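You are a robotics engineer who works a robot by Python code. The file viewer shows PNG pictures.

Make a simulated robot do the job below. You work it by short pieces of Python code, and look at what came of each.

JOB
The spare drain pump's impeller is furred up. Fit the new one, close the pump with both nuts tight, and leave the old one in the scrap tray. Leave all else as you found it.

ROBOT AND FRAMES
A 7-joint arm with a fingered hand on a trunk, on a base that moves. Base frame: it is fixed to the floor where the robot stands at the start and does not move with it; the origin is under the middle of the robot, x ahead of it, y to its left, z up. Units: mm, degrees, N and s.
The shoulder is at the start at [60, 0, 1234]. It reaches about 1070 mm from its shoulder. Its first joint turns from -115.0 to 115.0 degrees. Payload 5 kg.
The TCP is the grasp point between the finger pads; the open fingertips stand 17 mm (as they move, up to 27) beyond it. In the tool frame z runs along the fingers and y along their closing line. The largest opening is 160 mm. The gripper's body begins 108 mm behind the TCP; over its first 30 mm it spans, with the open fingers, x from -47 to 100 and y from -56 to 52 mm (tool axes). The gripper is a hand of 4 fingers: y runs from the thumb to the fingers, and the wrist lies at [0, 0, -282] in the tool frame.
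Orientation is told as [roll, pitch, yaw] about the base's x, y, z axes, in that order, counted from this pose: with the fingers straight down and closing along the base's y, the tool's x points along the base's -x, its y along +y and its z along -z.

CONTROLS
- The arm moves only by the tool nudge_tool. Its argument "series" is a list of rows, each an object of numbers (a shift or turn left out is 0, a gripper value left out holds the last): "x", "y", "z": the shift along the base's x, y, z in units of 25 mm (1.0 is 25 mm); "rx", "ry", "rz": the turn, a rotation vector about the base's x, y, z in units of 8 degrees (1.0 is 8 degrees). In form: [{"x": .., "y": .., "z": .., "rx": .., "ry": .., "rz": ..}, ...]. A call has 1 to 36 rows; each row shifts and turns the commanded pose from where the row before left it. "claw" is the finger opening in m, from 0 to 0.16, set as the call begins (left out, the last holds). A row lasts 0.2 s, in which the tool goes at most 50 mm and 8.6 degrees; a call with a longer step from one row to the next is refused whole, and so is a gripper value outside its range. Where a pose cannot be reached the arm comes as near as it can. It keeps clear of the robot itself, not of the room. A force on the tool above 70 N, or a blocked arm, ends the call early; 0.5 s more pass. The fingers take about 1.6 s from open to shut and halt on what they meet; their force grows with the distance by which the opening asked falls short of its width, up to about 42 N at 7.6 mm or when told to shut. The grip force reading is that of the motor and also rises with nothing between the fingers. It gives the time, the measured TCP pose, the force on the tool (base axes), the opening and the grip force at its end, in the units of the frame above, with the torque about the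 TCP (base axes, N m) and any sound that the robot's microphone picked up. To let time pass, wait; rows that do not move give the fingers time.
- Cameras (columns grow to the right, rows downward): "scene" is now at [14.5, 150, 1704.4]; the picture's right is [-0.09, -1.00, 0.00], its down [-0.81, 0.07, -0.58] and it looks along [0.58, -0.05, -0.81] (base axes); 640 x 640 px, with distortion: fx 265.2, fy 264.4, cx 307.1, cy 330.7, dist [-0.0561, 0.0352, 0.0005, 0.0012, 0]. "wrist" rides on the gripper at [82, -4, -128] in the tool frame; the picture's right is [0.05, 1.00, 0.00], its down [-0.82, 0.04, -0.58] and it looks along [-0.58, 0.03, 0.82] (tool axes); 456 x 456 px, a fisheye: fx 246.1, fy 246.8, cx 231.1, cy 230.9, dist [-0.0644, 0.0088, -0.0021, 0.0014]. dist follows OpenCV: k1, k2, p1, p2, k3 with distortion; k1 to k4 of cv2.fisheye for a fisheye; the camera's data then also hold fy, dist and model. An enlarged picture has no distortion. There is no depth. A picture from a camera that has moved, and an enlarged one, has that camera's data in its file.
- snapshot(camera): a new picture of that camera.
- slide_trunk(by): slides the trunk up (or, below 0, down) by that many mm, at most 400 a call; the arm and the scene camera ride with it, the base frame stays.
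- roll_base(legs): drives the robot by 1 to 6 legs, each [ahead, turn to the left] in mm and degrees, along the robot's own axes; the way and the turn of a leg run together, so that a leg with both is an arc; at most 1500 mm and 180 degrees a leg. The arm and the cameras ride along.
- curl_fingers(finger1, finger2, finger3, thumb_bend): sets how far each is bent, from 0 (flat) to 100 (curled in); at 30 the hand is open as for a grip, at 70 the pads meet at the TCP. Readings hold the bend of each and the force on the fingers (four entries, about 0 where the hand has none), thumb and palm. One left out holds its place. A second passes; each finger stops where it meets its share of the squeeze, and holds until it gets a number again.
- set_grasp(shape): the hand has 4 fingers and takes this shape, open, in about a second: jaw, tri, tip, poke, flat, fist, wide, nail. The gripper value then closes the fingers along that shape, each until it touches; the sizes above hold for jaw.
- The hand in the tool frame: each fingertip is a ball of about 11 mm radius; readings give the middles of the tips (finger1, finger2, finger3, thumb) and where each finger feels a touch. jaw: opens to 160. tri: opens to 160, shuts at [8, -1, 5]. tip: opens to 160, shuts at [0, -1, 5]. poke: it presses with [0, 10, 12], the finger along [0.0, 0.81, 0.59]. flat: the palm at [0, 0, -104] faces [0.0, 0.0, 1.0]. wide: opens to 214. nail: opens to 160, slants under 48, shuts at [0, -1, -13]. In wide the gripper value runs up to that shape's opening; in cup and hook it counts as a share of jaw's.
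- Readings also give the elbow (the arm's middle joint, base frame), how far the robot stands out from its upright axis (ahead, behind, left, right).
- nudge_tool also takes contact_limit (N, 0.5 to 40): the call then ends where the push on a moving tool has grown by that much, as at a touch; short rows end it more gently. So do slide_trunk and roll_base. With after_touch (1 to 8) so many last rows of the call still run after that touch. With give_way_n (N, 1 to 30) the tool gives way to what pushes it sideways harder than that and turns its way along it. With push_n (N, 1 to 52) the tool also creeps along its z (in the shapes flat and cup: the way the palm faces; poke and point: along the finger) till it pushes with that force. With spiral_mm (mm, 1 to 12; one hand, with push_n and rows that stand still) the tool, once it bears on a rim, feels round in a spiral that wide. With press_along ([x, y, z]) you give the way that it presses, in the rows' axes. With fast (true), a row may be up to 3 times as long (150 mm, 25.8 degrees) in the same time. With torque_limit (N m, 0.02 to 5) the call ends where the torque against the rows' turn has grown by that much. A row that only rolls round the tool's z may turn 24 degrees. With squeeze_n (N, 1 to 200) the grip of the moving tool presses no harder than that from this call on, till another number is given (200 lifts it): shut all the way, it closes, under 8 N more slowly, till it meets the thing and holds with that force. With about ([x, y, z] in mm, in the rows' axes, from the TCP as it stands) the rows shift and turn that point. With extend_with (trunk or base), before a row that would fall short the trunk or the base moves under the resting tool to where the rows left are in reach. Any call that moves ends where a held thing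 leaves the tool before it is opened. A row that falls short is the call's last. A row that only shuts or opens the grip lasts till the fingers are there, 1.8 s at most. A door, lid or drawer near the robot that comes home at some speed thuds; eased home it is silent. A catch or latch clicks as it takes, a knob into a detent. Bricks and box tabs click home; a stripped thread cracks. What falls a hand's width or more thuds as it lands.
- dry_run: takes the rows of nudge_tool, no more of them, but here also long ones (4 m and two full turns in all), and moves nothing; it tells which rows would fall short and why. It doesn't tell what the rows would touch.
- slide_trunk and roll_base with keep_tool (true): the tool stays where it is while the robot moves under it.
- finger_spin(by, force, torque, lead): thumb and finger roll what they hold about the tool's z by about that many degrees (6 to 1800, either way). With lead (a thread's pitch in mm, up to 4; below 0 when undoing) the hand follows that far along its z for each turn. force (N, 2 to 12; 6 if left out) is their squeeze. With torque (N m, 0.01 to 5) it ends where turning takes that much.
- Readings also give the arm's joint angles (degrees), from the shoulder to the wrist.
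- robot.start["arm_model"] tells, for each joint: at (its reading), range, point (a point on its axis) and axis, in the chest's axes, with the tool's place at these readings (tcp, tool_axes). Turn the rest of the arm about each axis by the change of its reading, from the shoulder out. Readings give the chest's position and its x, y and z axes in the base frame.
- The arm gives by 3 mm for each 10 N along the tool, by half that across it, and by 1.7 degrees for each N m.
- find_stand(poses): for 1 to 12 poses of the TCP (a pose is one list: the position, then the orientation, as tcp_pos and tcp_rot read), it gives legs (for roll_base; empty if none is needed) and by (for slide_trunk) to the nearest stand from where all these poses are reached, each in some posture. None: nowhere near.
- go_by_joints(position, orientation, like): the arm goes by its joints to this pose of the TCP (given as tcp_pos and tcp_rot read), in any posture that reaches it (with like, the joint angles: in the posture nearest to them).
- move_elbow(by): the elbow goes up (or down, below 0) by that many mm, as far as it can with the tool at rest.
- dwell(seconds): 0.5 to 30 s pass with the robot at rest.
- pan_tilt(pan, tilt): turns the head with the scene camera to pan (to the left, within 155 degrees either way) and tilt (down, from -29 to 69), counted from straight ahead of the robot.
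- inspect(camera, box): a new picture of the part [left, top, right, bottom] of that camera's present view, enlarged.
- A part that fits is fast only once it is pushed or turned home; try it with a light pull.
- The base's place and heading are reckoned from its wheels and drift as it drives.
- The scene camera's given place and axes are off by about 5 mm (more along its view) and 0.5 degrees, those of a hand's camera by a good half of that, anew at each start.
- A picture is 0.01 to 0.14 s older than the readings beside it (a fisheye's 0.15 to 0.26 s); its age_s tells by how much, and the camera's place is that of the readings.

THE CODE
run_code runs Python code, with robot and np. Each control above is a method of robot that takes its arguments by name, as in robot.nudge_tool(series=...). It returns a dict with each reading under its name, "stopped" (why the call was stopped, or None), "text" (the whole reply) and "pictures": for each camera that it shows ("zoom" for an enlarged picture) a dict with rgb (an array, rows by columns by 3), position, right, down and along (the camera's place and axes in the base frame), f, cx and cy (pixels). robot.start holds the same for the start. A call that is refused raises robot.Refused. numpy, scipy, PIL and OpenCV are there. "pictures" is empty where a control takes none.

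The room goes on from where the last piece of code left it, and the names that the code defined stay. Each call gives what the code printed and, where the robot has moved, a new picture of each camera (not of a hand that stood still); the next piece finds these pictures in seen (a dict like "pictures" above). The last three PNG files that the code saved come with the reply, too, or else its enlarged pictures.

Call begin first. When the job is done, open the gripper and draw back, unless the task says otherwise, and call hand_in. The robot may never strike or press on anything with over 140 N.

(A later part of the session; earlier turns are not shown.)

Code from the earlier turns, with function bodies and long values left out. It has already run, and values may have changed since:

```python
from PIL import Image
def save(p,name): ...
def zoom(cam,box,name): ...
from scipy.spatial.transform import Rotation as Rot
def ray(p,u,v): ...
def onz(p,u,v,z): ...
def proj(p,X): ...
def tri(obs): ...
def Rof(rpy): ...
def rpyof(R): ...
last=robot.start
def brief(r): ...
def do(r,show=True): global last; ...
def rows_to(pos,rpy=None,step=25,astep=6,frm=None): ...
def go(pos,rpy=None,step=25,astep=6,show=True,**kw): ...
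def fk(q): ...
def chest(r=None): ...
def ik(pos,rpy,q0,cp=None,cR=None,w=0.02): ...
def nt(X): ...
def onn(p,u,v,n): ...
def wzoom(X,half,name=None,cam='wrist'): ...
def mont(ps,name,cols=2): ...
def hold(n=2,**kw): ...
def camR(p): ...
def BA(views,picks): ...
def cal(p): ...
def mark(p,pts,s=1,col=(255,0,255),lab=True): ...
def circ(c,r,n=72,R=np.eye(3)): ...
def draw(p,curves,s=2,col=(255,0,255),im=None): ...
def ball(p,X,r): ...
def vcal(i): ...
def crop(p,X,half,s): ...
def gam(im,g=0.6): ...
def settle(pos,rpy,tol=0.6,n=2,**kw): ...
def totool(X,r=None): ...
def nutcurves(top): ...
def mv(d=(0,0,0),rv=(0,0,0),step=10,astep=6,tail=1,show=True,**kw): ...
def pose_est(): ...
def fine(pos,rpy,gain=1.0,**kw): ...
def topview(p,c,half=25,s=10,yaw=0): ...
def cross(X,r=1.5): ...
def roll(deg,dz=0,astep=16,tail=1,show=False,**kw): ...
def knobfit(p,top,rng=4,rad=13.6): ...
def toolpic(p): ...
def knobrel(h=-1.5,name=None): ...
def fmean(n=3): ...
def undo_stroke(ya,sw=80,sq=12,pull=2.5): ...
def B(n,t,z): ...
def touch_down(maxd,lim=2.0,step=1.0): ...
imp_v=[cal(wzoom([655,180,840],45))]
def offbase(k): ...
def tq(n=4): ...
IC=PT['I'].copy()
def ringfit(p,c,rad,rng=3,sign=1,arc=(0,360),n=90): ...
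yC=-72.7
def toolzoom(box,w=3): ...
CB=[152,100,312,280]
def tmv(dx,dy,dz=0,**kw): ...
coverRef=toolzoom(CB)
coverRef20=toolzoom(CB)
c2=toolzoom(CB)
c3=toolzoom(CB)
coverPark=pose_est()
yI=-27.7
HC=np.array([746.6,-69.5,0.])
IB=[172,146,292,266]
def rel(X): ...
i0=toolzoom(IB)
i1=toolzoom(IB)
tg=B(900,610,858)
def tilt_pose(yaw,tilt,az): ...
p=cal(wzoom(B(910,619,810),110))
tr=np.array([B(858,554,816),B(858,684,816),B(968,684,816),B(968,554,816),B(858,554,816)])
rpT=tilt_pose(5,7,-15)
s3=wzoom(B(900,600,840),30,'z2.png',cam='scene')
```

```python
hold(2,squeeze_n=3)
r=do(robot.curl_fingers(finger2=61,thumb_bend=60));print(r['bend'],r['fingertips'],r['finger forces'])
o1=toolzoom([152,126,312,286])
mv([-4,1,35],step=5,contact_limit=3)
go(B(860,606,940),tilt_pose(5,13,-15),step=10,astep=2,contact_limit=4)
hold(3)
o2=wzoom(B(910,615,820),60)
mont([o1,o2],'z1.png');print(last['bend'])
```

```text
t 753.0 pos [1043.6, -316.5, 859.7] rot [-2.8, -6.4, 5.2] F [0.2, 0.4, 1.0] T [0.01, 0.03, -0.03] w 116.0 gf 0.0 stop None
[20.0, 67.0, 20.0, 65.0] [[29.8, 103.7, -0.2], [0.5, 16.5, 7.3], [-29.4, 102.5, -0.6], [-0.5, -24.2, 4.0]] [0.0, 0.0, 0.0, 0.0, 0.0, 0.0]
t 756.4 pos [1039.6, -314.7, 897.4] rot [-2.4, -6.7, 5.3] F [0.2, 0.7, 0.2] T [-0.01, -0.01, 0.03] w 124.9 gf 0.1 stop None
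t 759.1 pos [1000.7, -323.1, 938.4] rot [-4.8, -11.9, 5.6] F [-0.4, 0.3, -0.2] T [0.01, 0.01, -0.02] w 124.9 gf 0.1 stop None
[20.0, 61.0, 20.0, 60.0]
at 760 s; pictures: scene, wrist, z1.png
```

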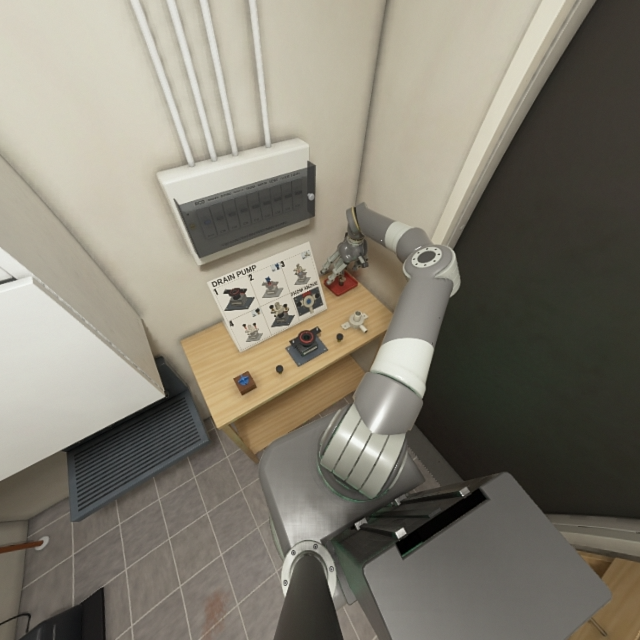

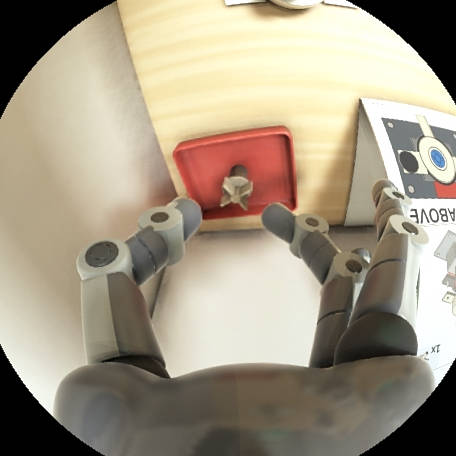

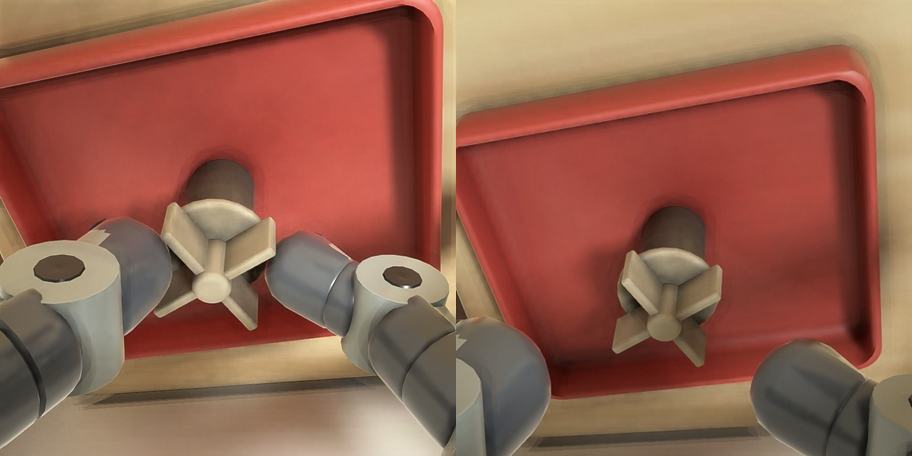

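```python
go(B(720,595,990),[0,0,5],step=15)
do(robot.set_grasp(shape='tip'),False)
go(B(765,288,985),[0,0,17.3],step=20,claw=0.06);hold(4)
b1=cal(wzoom(HC+[0,0,882],45))
go(B(692,288,945),[0,0,yI],step=20);hold(4)
b2=cal(wzoom(HC+[0,0,882],45))
for b in (b1,b2):
    print(ringfit(b,HC+[0,0,885],24,sign=-1),ringfit(b,HC+[0,0,882],34,sign=1))
    b['rgb']=gam(b['rgb'],0.5)
mont([draw(b,[circ(HC+[0,0,882],11.5),circ(HC+[0,0,882],34)],s=1.5) for b in (b1,b2)],'z1.png')
NI=onz(imp_v[0],226,288,852);print('rough',NI,nt(NI))
go(B(680,150,985),[0,0,yI],step=20)
go([NI[0],NI[1],930],[0,0,17.3],step=20);hold(4)
iv=[cal(wzoom(NI,50))]
go([NI[0],NI[1],930],[0,0,-72.7],astep=8);hold(4)
iv.append(cal(wzoom(NI,50)))
go([NI[0],NI[1],905],[0,0,yI],astep=8);hold(4)
iv.append(cal(wzoom(NI,50)))
mont(iv,'z2.png',3)
```

```text
t 762.3 pos [864.7, -354.8, 990.5] rot [0.2, -0.2, 4.8] F [-0.5, 0.3, 1.2] T [0.02, -0.02, 0.02] w 124.9 gf 0.1 stop None
t 766.9 pos [814.6, -48.1, 986.5] rot [-0.3, -0.1, 17.4] F [0.6, 0.8, -0.8] T [0.0, -0.01, 0.02] w 60.0 gf 0.0 stop None
t 769.7 pos [747.4, -69.1, 945.4] rot [0.3, 0.1, -28.0] F [-0.3, -0.2, 1.1] T [-0.04, -0.01, 0.01] w 60.0 gf 0.0 stop None
(array([745.7, -70.5, 885. ]), np.float32(24.21282)) (array([747.6, -68.5, 882. ]), np.float32(3.0731657))
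(array([746.6, -69.5, 885. ]), np.float32(45.410156)) (array([746.7, -69.6, 882. ]), np.float32(23.584782))
rough [656.37 185.28 852.  ] [681.77  18.28 852.  ]
t 772.7 pos [693.8, 58.0, 984.7] rot [0.0, -0.3, -27.5] F [-0.3, -0.2, 0.0] T [0.03, -0.02, 0.04] w 60.0 gf 0.0 stop None
t 774.8 pos [657.1, 186.8, 929.6] rot [-0.1, 0.5, 17.2] F [0.1, -0.9, -0.4] T [0.02, 0.0, -0.01] w 60.0 gf 0.1 stop None
t 778.5 pos [656.0, 184.3, 930.4] rot [-0.1, -0.4, -72.7] F [0.0, 0.0, 0.2] T [-0.01, 0.03, 0.01] w 60.0 gf 0.0 stop None
t 781.0 pos [656.4, 184.9, 906.7] rot [-0.2, 0.5, -27.4] F [-0.4, -0.3, -0.9] T [-0.01, 0.0, -0.03] w 60.0 gf 0.0 stop None
at 782 s; pictures: scene, wrist, z1.png, z2.png
```

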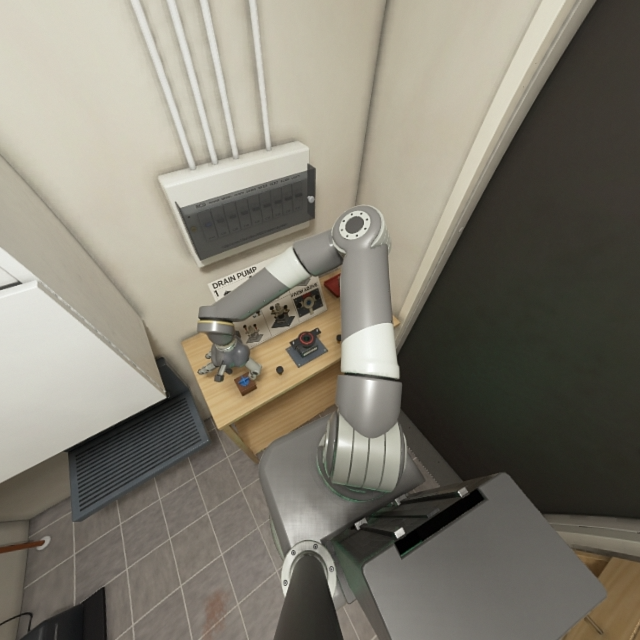

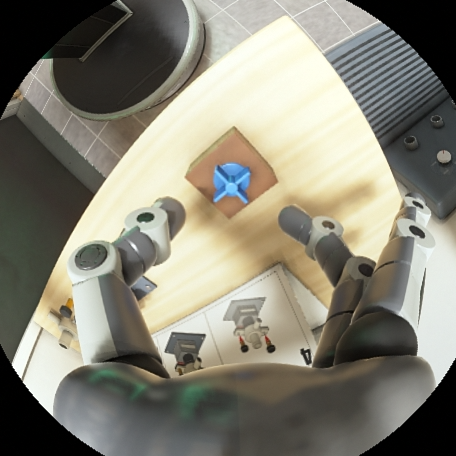

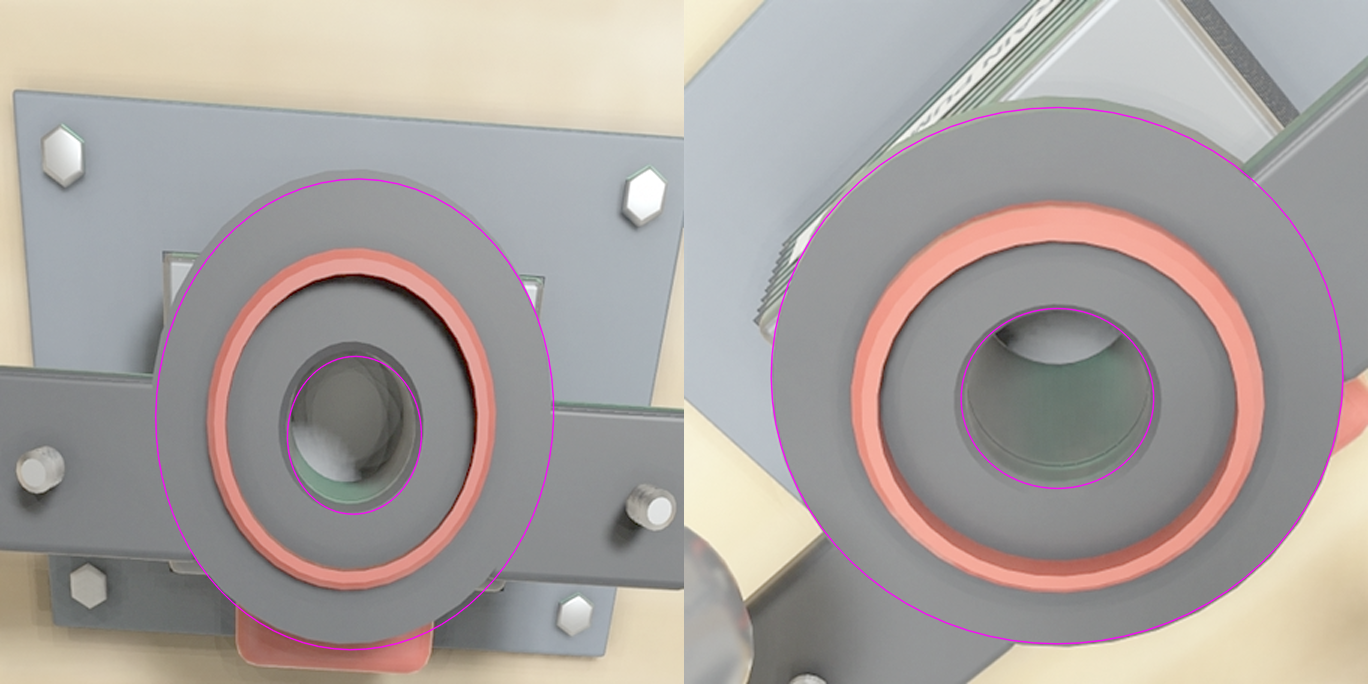

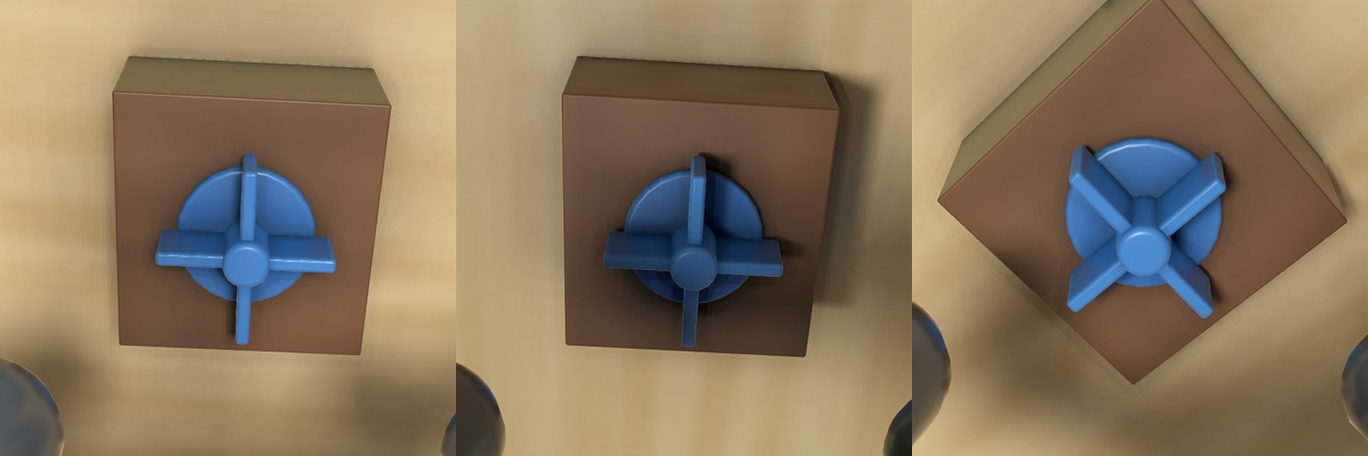

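```python
NI,e=tri([(iv[0],246,265),(iv[1],236,268),(iv[2],231,250)]);print(NI,e)
print('block corner',tri([(iv[0],391,106),(iv[1],107,95),(iv[2],247,-5)]),tri([(iv[0],113,92),(iv[1],110,344),(iv[2],27,201)]),tri([(iv[0],119,344),(iv[1],349,356),(iv[2],222,384)]))
hold(4,claw=0.026)
fine([NI[0],NI[1],NI[2]+23],[0,0,yI],contact_limit=3);hold(3)
q=toolzoom(IB);t,R=pose_est();print(t,rpyof(R),rel(NI))
Image.fromarray(draw(q,[circ(rel(NI),5),circ(rel(NI-[0,0,18]),15.5)])).save('z1.png')
```

```text
[655.16 185.15 853.93] [0.3  0.37 0.51]
block corner (array([618.63, 204.57, 835.09]), array([0.31, 0.6 , 0.31])) (array([636.11, 148.34, 834.92]), array([0.23, 0.35, 0.38])) (array([692.56, 165.77, 834.21]), array([0.28, 0.4 , 0.31]))
t 785.7 pos [655.5, 186.6, 876.5] rot [-0.2, -0.1, -27.6] F [1.0, 0.2, 0.7] T [-0.01, 0.01, -0.01] w 25.2 gf 0.0 stop None
[655.66 186.55 877.12] [ -0.18  -0.15 -27.6 ] [  0.14  -1.4  -23.19]
at 787 s; pictures: scene, wrist, z1.png
```

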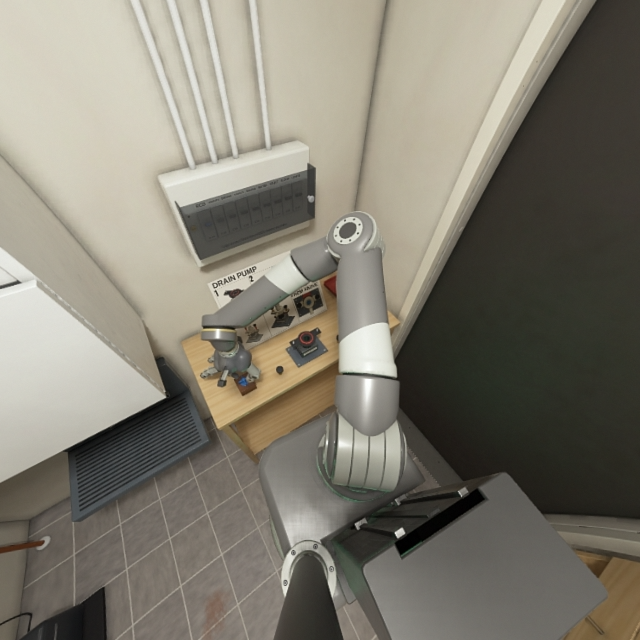

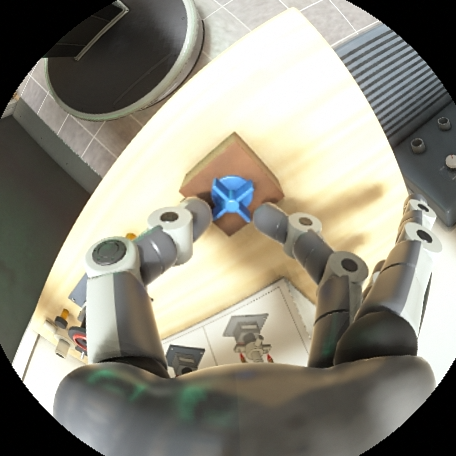

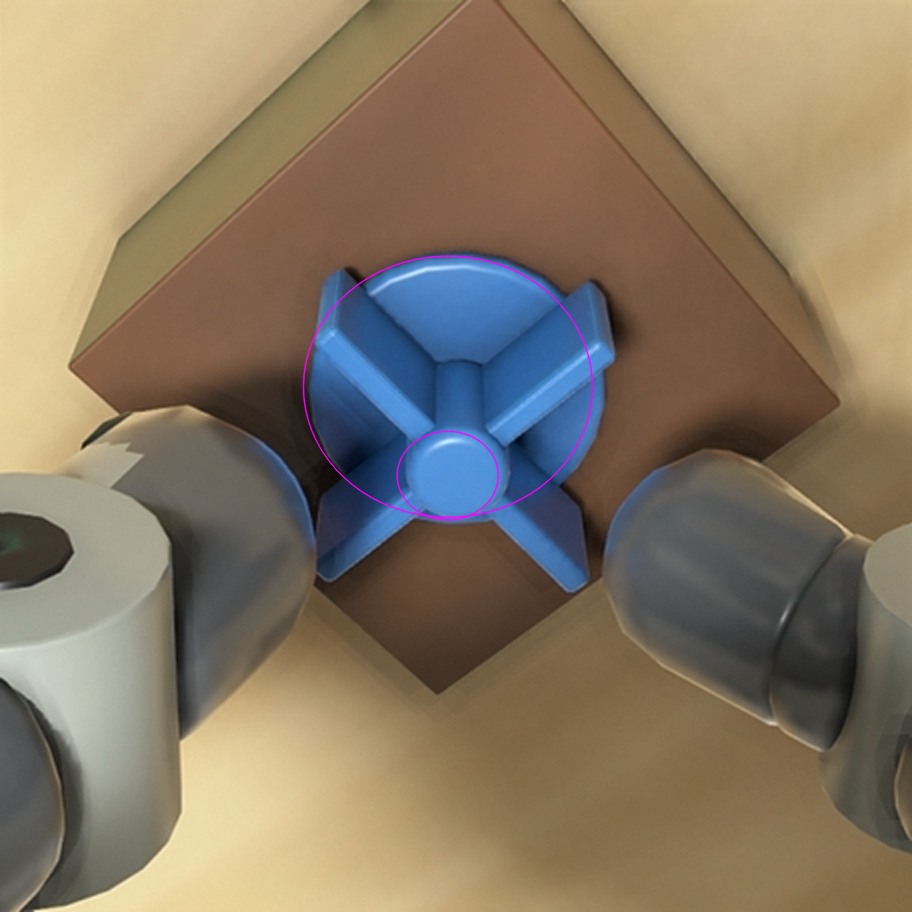

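```python
tmv(0,-0.4)
mv([0,0,-(23.2-6.3)],step=2,contact_limit=2);hold(2)
do(robot.nudge_tool(series=[{}],claw=0.0,squeeze_n=14));print(fmean(5),last['touch'],last['finger forces'])
n0=toolzoom(IB);print(pose_est()[0])
mv([0,0,6],step=1.5,contact_limit=4);print(fmean(3))
n1=toolzoom(IB)
mont([i1,n0,n1],'z1.png',3)
```

```text
t 787.5 pos [655.5, 186.5, 876.7] rot [-0.2, -0.1, -27.6] F [0.8, -0.9, 0.3] T [-0.03, -0.02, 0.0] w 25.2 gf 0.0 stop None
t 789.7 pos [654.5, 185.0, 859.7] rot [-0.2, -0.1, -27.6] F [-0.1, 0.4, 0.1] T [0.0, -0.02, 0.02] w 25.2 gf 0.1 stop None
t 791.7 pos [654.4, 185.2, 859.7] rot [-0.2, -0.1, -27.6] F [-0.5, 0.7, 0.7] T [-0.04, 0.02, -0.02] w 9.9 gf 14.5 stop None
[-0.13  0.04 -0.22] [None, [-0.4, 8.7, 6.0], None, [-0.4, -8.6, 3.7]] [0.0, 11.4, 0.0, 0.0, 11.3, 0.1]
[653.96 185.43 859.71]
t 794.8 pos [655.9, 184.8, 865.1] rot [-0.2, -0.1, -27.6] F [0.1, -0.2, -0.9] T [-0.03, 0.0, 0.02] w 9.9 gf 13.6 stop None
[-0.03  0.04 -0.72]
at 796 s; pictures: scene, wrist, z1.png
```

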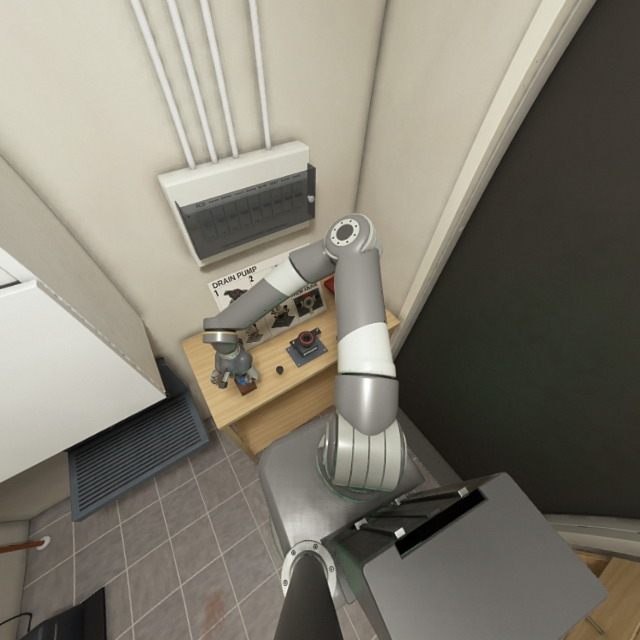

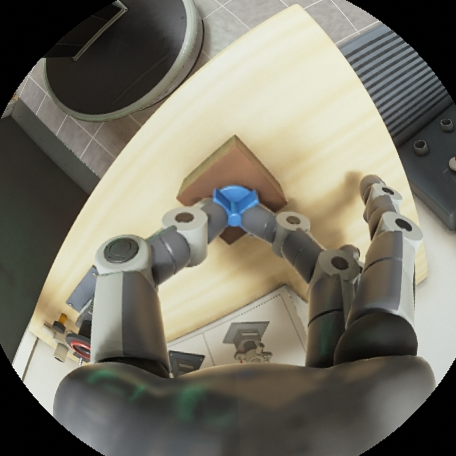

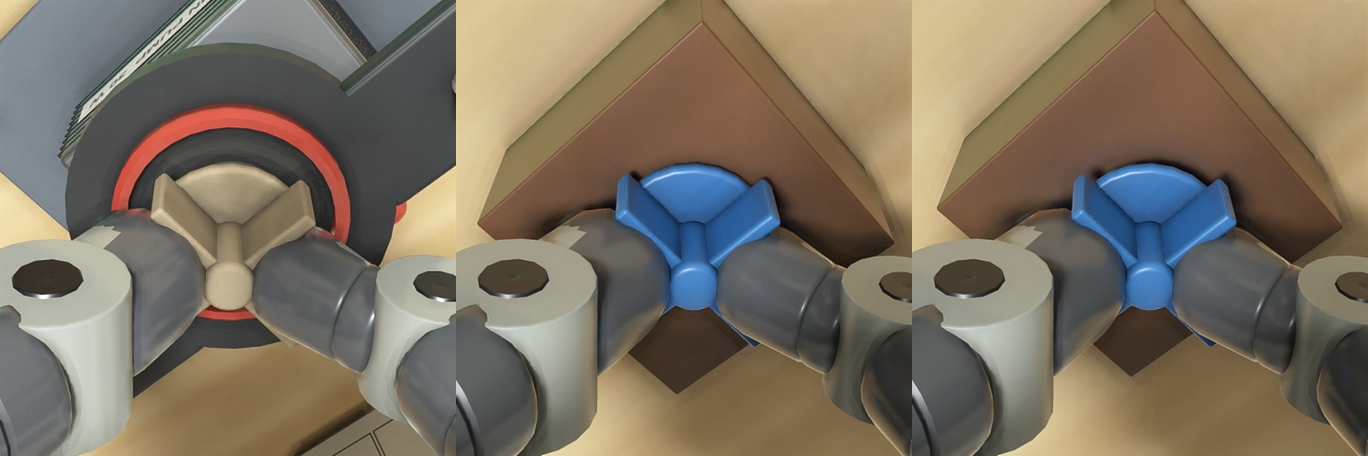

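```python
mv([0,0,36],step=2,contact_limit=4);print(fmean(3))
sN=wzoom(NI,22,cam='scene')
mv([0,0,75],step=15)
go([HC[0],HC[1],975],[0,0,yI],step=15);hold(3)
HC=np.array([746.4,-69.7,0.])
fine([HC[0],HC[1],948],[0,0,yI],contact_limit=3)
JB=[172,116,292,236]
q=toolzoom(JB,4);t,R=pose_est();print(t,rpyof(R))
cs,sc=ringfit(q,rel(HC+[0,0,885]),24,sign=-1,arc=(70,290));print('seal',cs,sc,rel(HC+[0,0,885]))
q['rgb']=gam(q['rgb'])
Image.fromarray(draw(q,[circ(cs,24),circ(cs-[0,0,3],11.5),circ([0,1.2,-56],10),circ([0,1.2,-24.2],15.5)])).save('z1.png')
s=wzoom(HC+[0,0,900],22,cam='scene');mont([sN,s],'z2.png')
```

```text
t 800.2 pos [654.7, 185.5, 901.2] rot [-0.2, -0.1, -27.6] F [-1.0, 0.2, 0.2] T [-0.01, 0.04, 0.01] w 9.9 gf 13.9 stop None
[ 0.05  0.01 -0.79]
t 802.6 pos [654.5, 185.3, 976.2] rot [-0.2, -0.1, -27.6] F [0.6, -0.4, -1.3] T [-0.02, -0.01, 0.01] w 9.9 gf 13.7 stop None
t 806.8 pos [747.9, -70.7, 974.3] rot [0.0, 0.0, -28.1] F [0.1, 0.0, -1.3] T [-0.04, 0.01, 0.0] w 9.3 gf 13.8 stop None
t 809.1 pos [745.4, -70.0, 947.8] rot [0.5, 0.0, -27.6] F [0.6, -0.5, -1.8] T [-0.02, -0.02, -0.04] w 9.3 gf 14.1 stop None
[745.1  -69.46 948.05] [  0.48  -0.   -27.61]
seal [  0.06  -1.14 -63.05] 43.194534 [  1.26  -0.14 -63.05]
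at 810 s; pictures: scene, wrist, z1.png, z2.png
```

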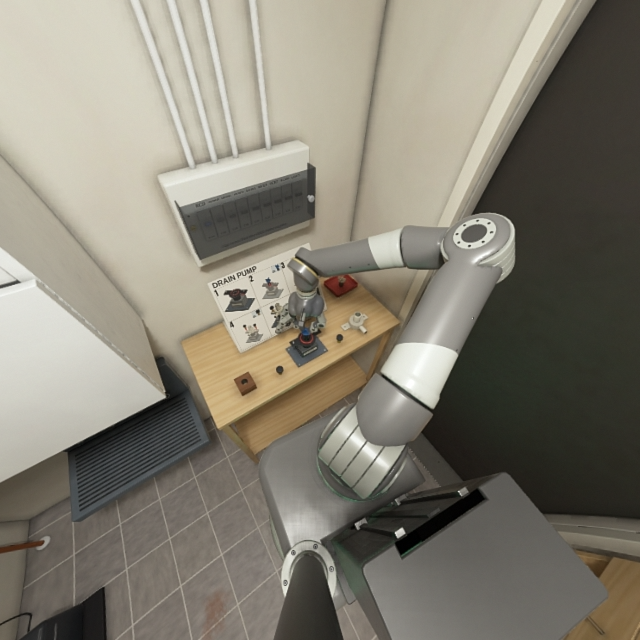

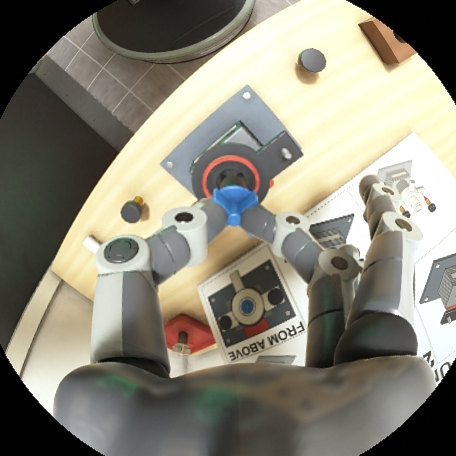

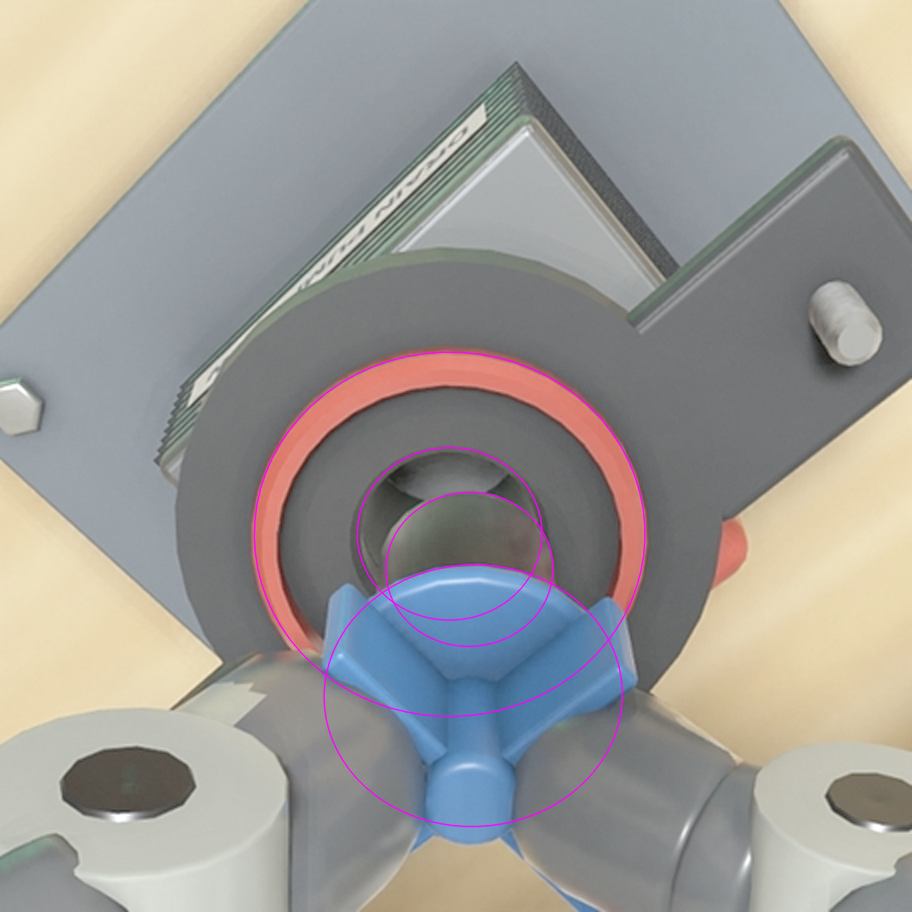

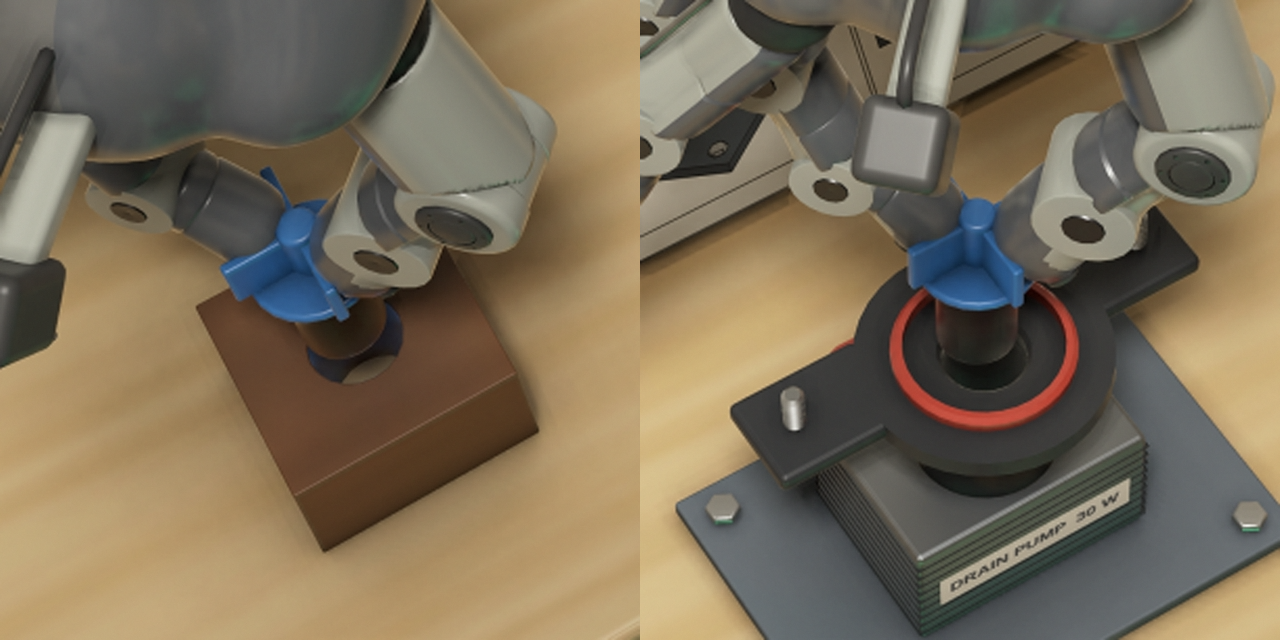

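```python
tmv(0.1,-2.0)
q=toolzoom(JB,4);t,R=pose_est()
cs,sc=ringfit(q,rel(HC+[0,0,885]),24,sign=-1,arc=(70,290));print('seal',cs,sc)
if np.hypot(cs[0],cs[1]-0.85)>0.5: tmv(cs[0],cs[1]-0.85)
mv([0,0,-20],step=1.5,contact_limit=3);print(fmean(3))
q=toolzoom(JB,2);t,R=pose_est()
cs,sc=ringfit(q,rel(HC+[0,0,885]),24,sign=-1,arc=(90,270));print('seal',cs,sc,t)
save(q,'z1.png')
s=wzoom(HC+[0,0,900],22,'z2.png',cam='scene')
```

```text
t 810.4 pos [746.5, -70.7, 947.9] rot [0.5, 0.0, -27.6] F [-0.8, 0.1, -1.2] T [-0.04, -0.01, -0.01] w 9.3 gf 14.1 stop None
seal [ -0.55   0.79 -62.43] 42.36398
t 811.8 pos [745.2, -70.5, 948.2] rot [0.5, -0.1, -27.6] F [0.3, 0.0, 0.0] T [0.01, -0.04, 0.01] w 9.3 gf 13.9 stop None
t 815.0 pos [745.2, -71.0, 928.5] rot [0.5, 0.0, -27.6] F [0.6, -0.4, -1.7] T [0.02, 0.02, 0.01] w 9.8 gf 13.8 stop None
[-0.01  0.08 -0.51]
seal [  0.04   1.3  -43.59] 47.678143 [745.07 -71.13 928.58]
at 816 s; pictures: scene, wrist, z1.png, z2.png
```

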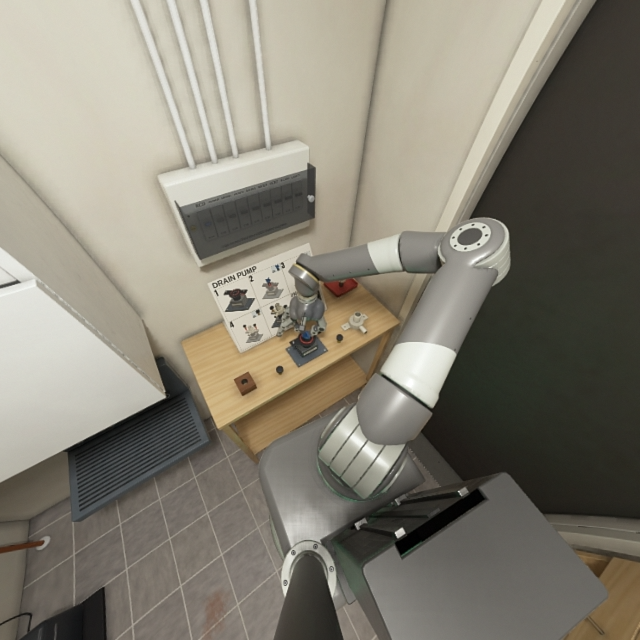

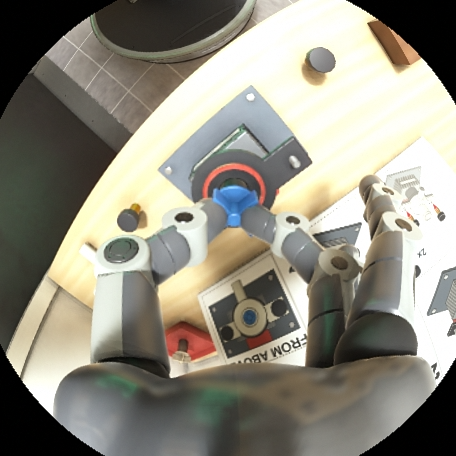

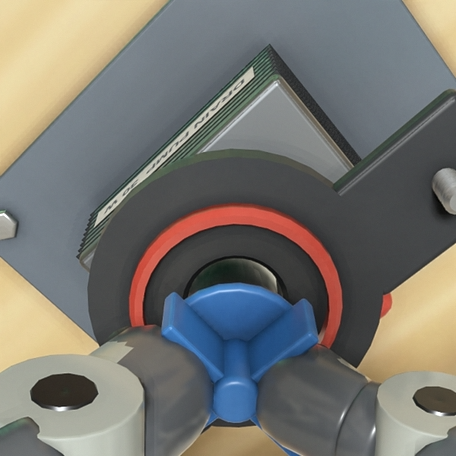

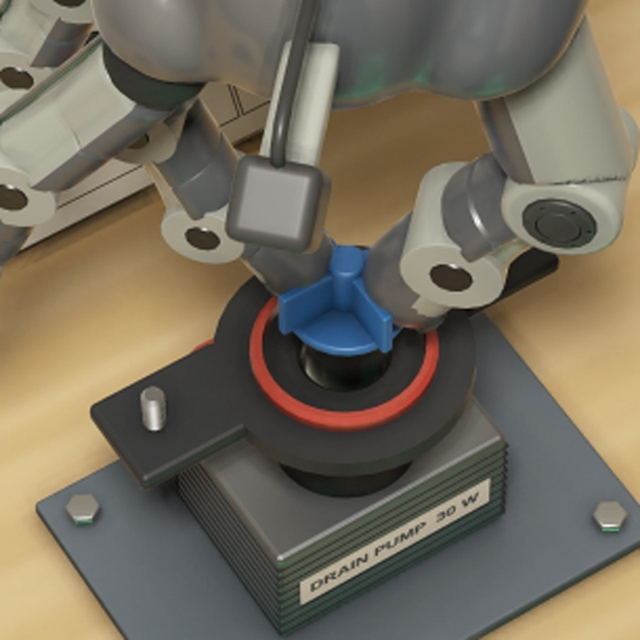

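```python
f=touch_down(28,lim=3)
print(last['touch'],last['finger forces'],last['text'][-200:])
n2=toolzoom(IB)
if last['tcp_pos'][2]<910:
    mv([0,0,0.7],show=False)
    hold(2,squeeze_n=3);hold(4,claw=0.028)
    n3=toolzoom(IB)
    mv([0,0,17],step=4,contact_limit=3)
    q=toolzoom(IB,4);t,R=pose_est()
    cs,sc=ringfit(q,rel(HC+[0,0,885]),24,sign=-1,arc=(70,290));print('seal',cs,sc,t)
    Image.fromarray(draw(q,[circ(cs,24),circ(cs+[0,0,16.8],5),circ(cs-[0,0,1],15.5)])).save('z2.png')
    mont([i0,n2,n3],'z1.png',3)
s=wzoom(HC+[0,0,895],20,'z3.png',cam='scene')
```

```text
t 821.3 pos [744.8, -71.1, 908.3] rot [0.5, 0.0, -27.6] F [1.2, 0.2, -0.4] T [0.02, 0.0, 0.0] w 9.9 gf 13.8 stop stopped in row 23: the force on the tool changed by as much as was asked; the commanded pose now lies on the row's line, as far along as the tool got
mean f [0.39 0.09 0.12] pos [744.8, -71.1, 908.3]
[None, [0.3, 8.3, 4.7], None, [0.1, -9.1, 4.2]] [0.0, 13.0, 0.0, 0.0, 13.5, 0.0] .6, 9.8]
stands out: [611.0, 302.0, 345.0, 396.0]
chest position: [220.2, -53.8, 1232.9]
chest axes: [[0.985, 0.1727, -0.0001], [-0.1727, 0.985, 0.0], [0.0001, 0.0, 1.0]]
head pan, tilt: [-25.0, 54.0]
t 827.8 pos [745.1, -71.4, 925.3] rot [0.5, 0.0, -27.6] F [-0.2, -0.1, 0.6] T [0.04, 0.02, 0.04] w 26.6 gf 0.1 stop None
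seal [  0.4    1.37 -40.3 ] 43.613564 [745.15 -71.01 925.29]
at 829 s; pictures: scene, wrist, z2.png, z1.png, z3.png
```

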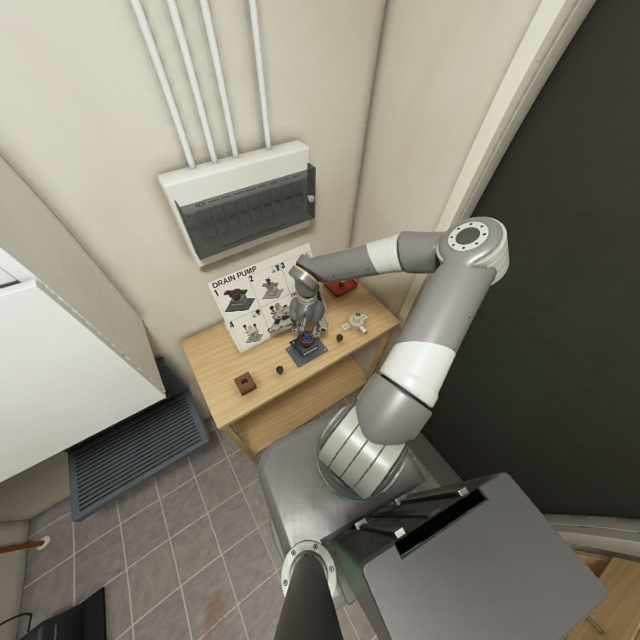

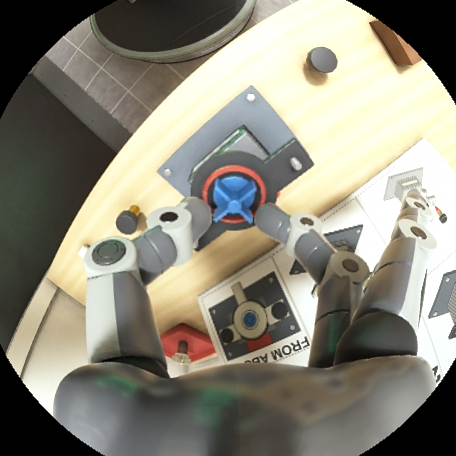

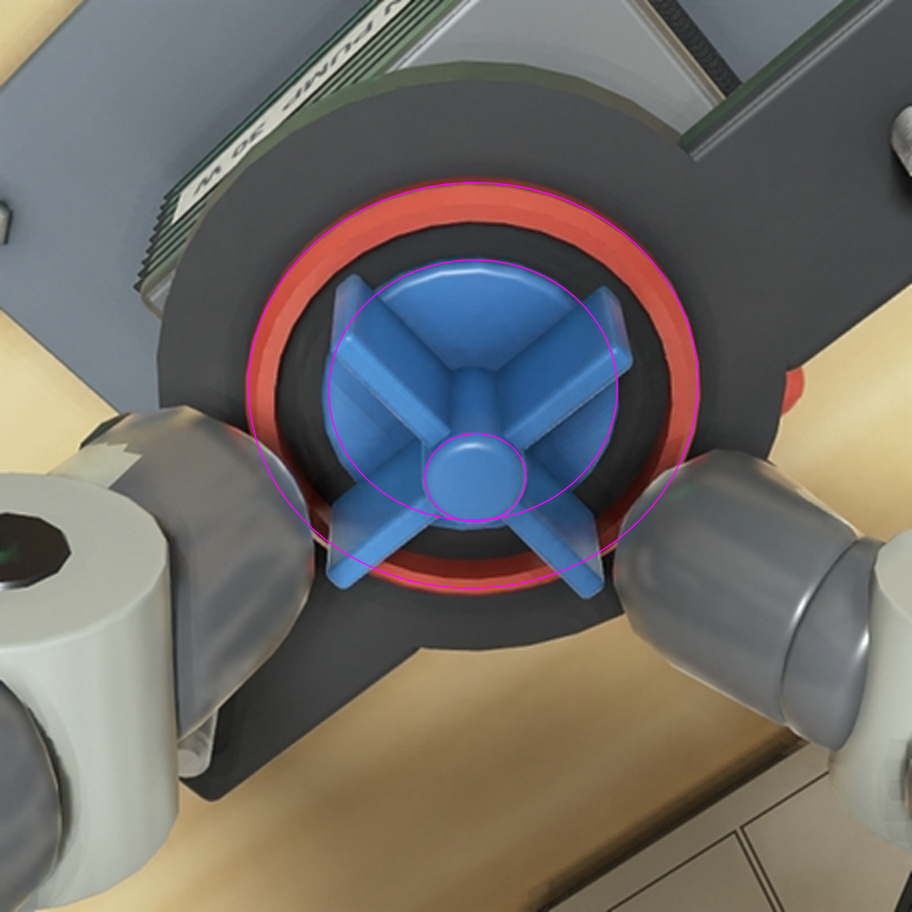

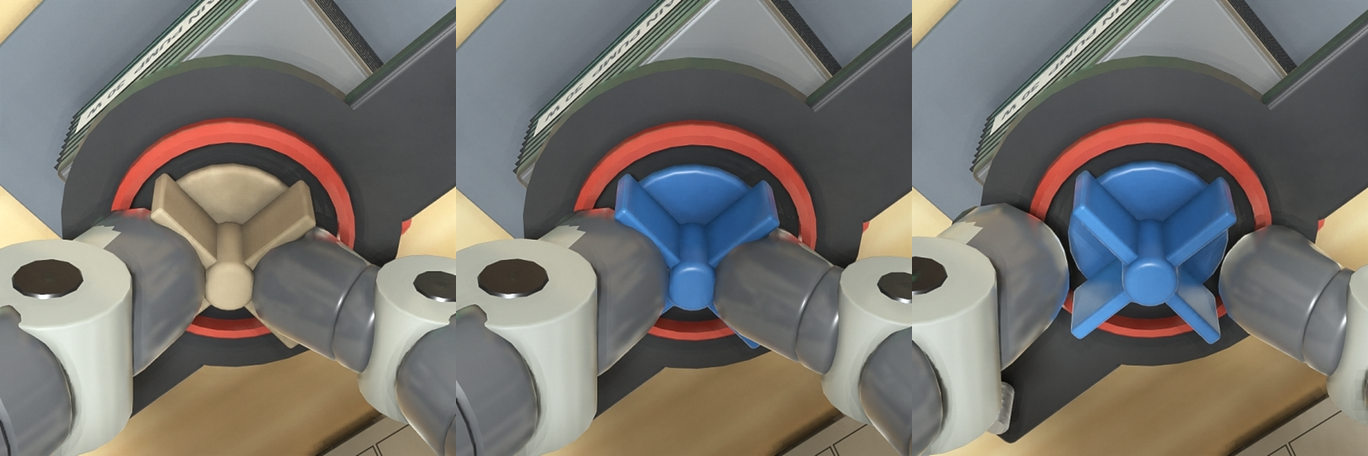

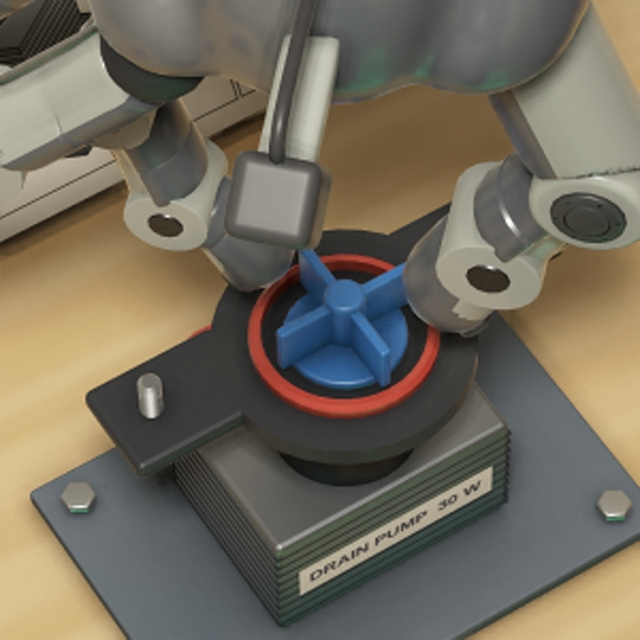

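```python
mv([0,0,60],step=15)
cp_=coverPark[0]
go([cp_[0],cp_[1],985],[0,0,yC],step=20,claw=0.055)
go([cp_[0],cp_[1],890],[0,0,yC],step=15);hold(3)
fine([cp_[0],cp_[1],850.3],[0,0,-72.9],contact_limit=3,step=6)
c4=toolzoom(CB,4);t,R=pose_est();print(t,rpyof(R))
def covermeas(q,hin=12.0,hh=-48.5):
    a,sa=ringfit(q,np.array([0,0,hin]),11.8,rng=4)
    b,sb=ringfit(q,np.array([-52,8,hh]),3.7,rng=4)
    return a,b,sa,sb
for q in (c2,c3,c4): print(covermeas(q))
mont([c3,c4],'z1.png')
```

```text
t 830.1 pos [745.2, -71.5, 984.2] rot [0.5, -0.1, -27.6] F [0.0, 0.1, -0.2] T [-0.01, 0.01, -0.01] w 26.6 gf 0.1 stop None
t 833.3 pos [816.4, -305.9, 986.9] rot [-0.2, 0.1, -72.8] F [-0.2, 0.3, -0.4] T [0.02, -0.02, -0.04] w 53.5 gf 0.0 stop None
t 835.2 pos [818.4, -305.5, 890.1] rot [0.1, -0.1, -72.7] F [0.1, -0.8, 0.0] T [0.01, -0.07, -0.01] w 53.5 gf 0.0 stop None
t 838.2 pos [819.5, -305.0, 850.0] rot [-0.2, 0.1, -72.7] F [0.5, 0.1, -0.4] T [-0.01, 0.04, 0.03] w 53.5 gf 0.0 stop None
[ 819.09 -304.75  850.32] [ -0.11   0.06 -72.75]
(array([ 1. ,  0.8, 12. ]), array([-51. ,   9. , -48.5]), np.float32(47.414936), np.float32(50.0))
(array([ 0.9,  1. , 12. ]), array([-50.5,   9. , -48.5]), np.float32(46.51045), np.float32(50.0))
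(array([ 1.3, -0. , 12. ]), array([-50. ,   8. , -48.5]), np.float32(46.922855), np.float32(50.0))
at 839 s; pictures: scene, wrist, z1.png
```

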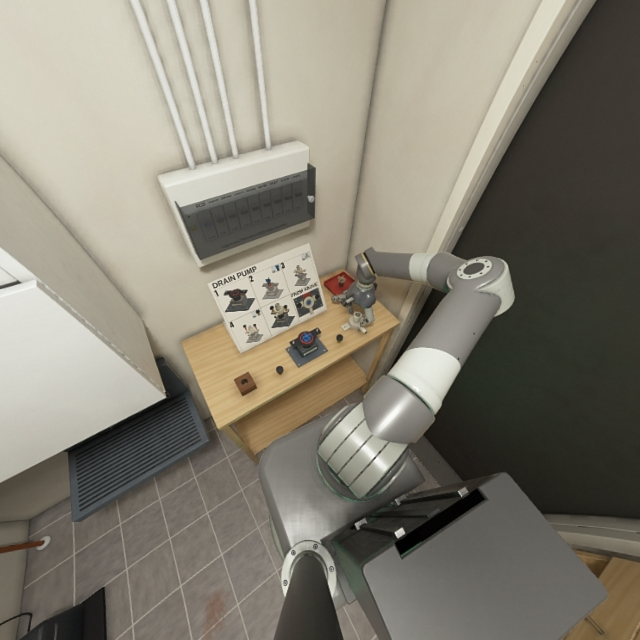

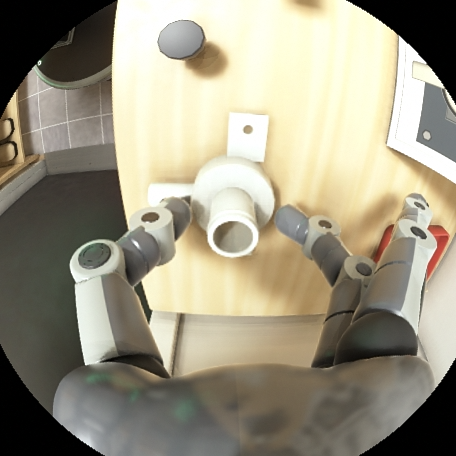

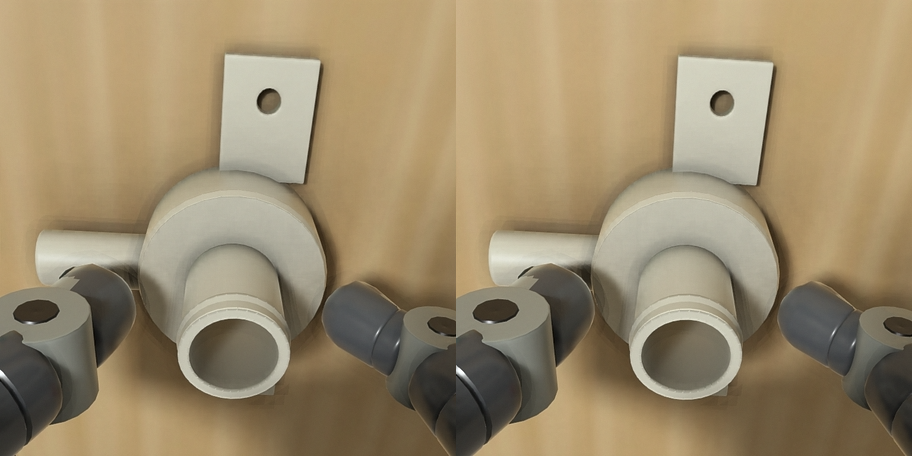

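```python
tmv(0.8,-0.6)
do(robot.nudge_tool(series=[{}],claw=0.0,squeeze_n=22));print(fmean(5))
mv([0,0,15],step=3,contact_limit=5)
c5=toolzoom(CB);print(covermeas(c5),covermeas(coverRef))
mv([0,0,125],step=15)
go([746,-70,990],[0,0,-72.5],step=15);hold(3)
fine([746,-70,962],[0,0,-72.5],contact_limit=3,step=5)
c6=toolzoom(CB,4);t,R=pose_est();print(t,rpyof(R),covermeas(c6))
mont([coverRef20,c6],'z1.png')
s=wzoom(IC-[0,0,55],26,'z2.png',cam='scene')
```

```text
t 839.7 pos [818.0, -305.8, 850.5] rot [-0.1, 0.1, -72.7] F [-0.2, -0.3, 0.8] T [0.01, 0.01, -0.02] w 53.5 gf 0.1 stop None
t 841.6 pos [818.0, -305.8, 850.2] rot [-0.1, 0.1, -72.7] F [-0.6, -0.5, 0.5] T [0.0, 0.02, -0.02] w 24.5 gf 21.6 stop None
[ 0.08 -0.08 -0.06]
t 844.2 pos [818.6, -306.3, 864.9] rot [-0.1, 0.1, -72.7] F [0.0, -0.1, -1.5] T [0.02, -0.01, 0.01] w 24.5 gf 21.5 stop None
(array([ 1.3,  2.3, 12. ]), array([-51.2,   8.9, -48.5]), np.float32(46.644405), np.float32(50.0)) (array([ 0.6,  1.7, 12. ]), array([-50.5,   8.9, -48.5]), np.float32(32.810604), np.float32(40.427845))
t 847.1 pos [819.3, -305.4, 989.9] rot [-0.1, 0.1, -72.7] F [-0.5, 0.5, -0.2] T [0.0, 0.0, -0.03] w 24.5 gf 22.2 stop None
t 851.0 pos [745.2, -71.2, 989.4] rot [-0.1, 0.0, -72.7] F [0.0, 0.6, -1.6] T [0.0, 0.0, 0.03] w 23.9 gf 21.6 stop None
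t 853.3 pos [745.8, -72.0, 962.4] rot [0.3, -0.2, -72.2] F [-0.6, 0.3, -1.0] T [-0.04, -0.04, 0.01] w 23.9 gf 22.7 stop None
[745.88 -71.65 962.72] [  0.27  -0.2  -72.21] (array([ 1. ,  1.6, 12. ]), array([-51. ,   9. , -48.5]), np.float32(35.079285), np.float32(50.0))
at 854 s; pictures: scene, wrist, z1.png, z2.png
```

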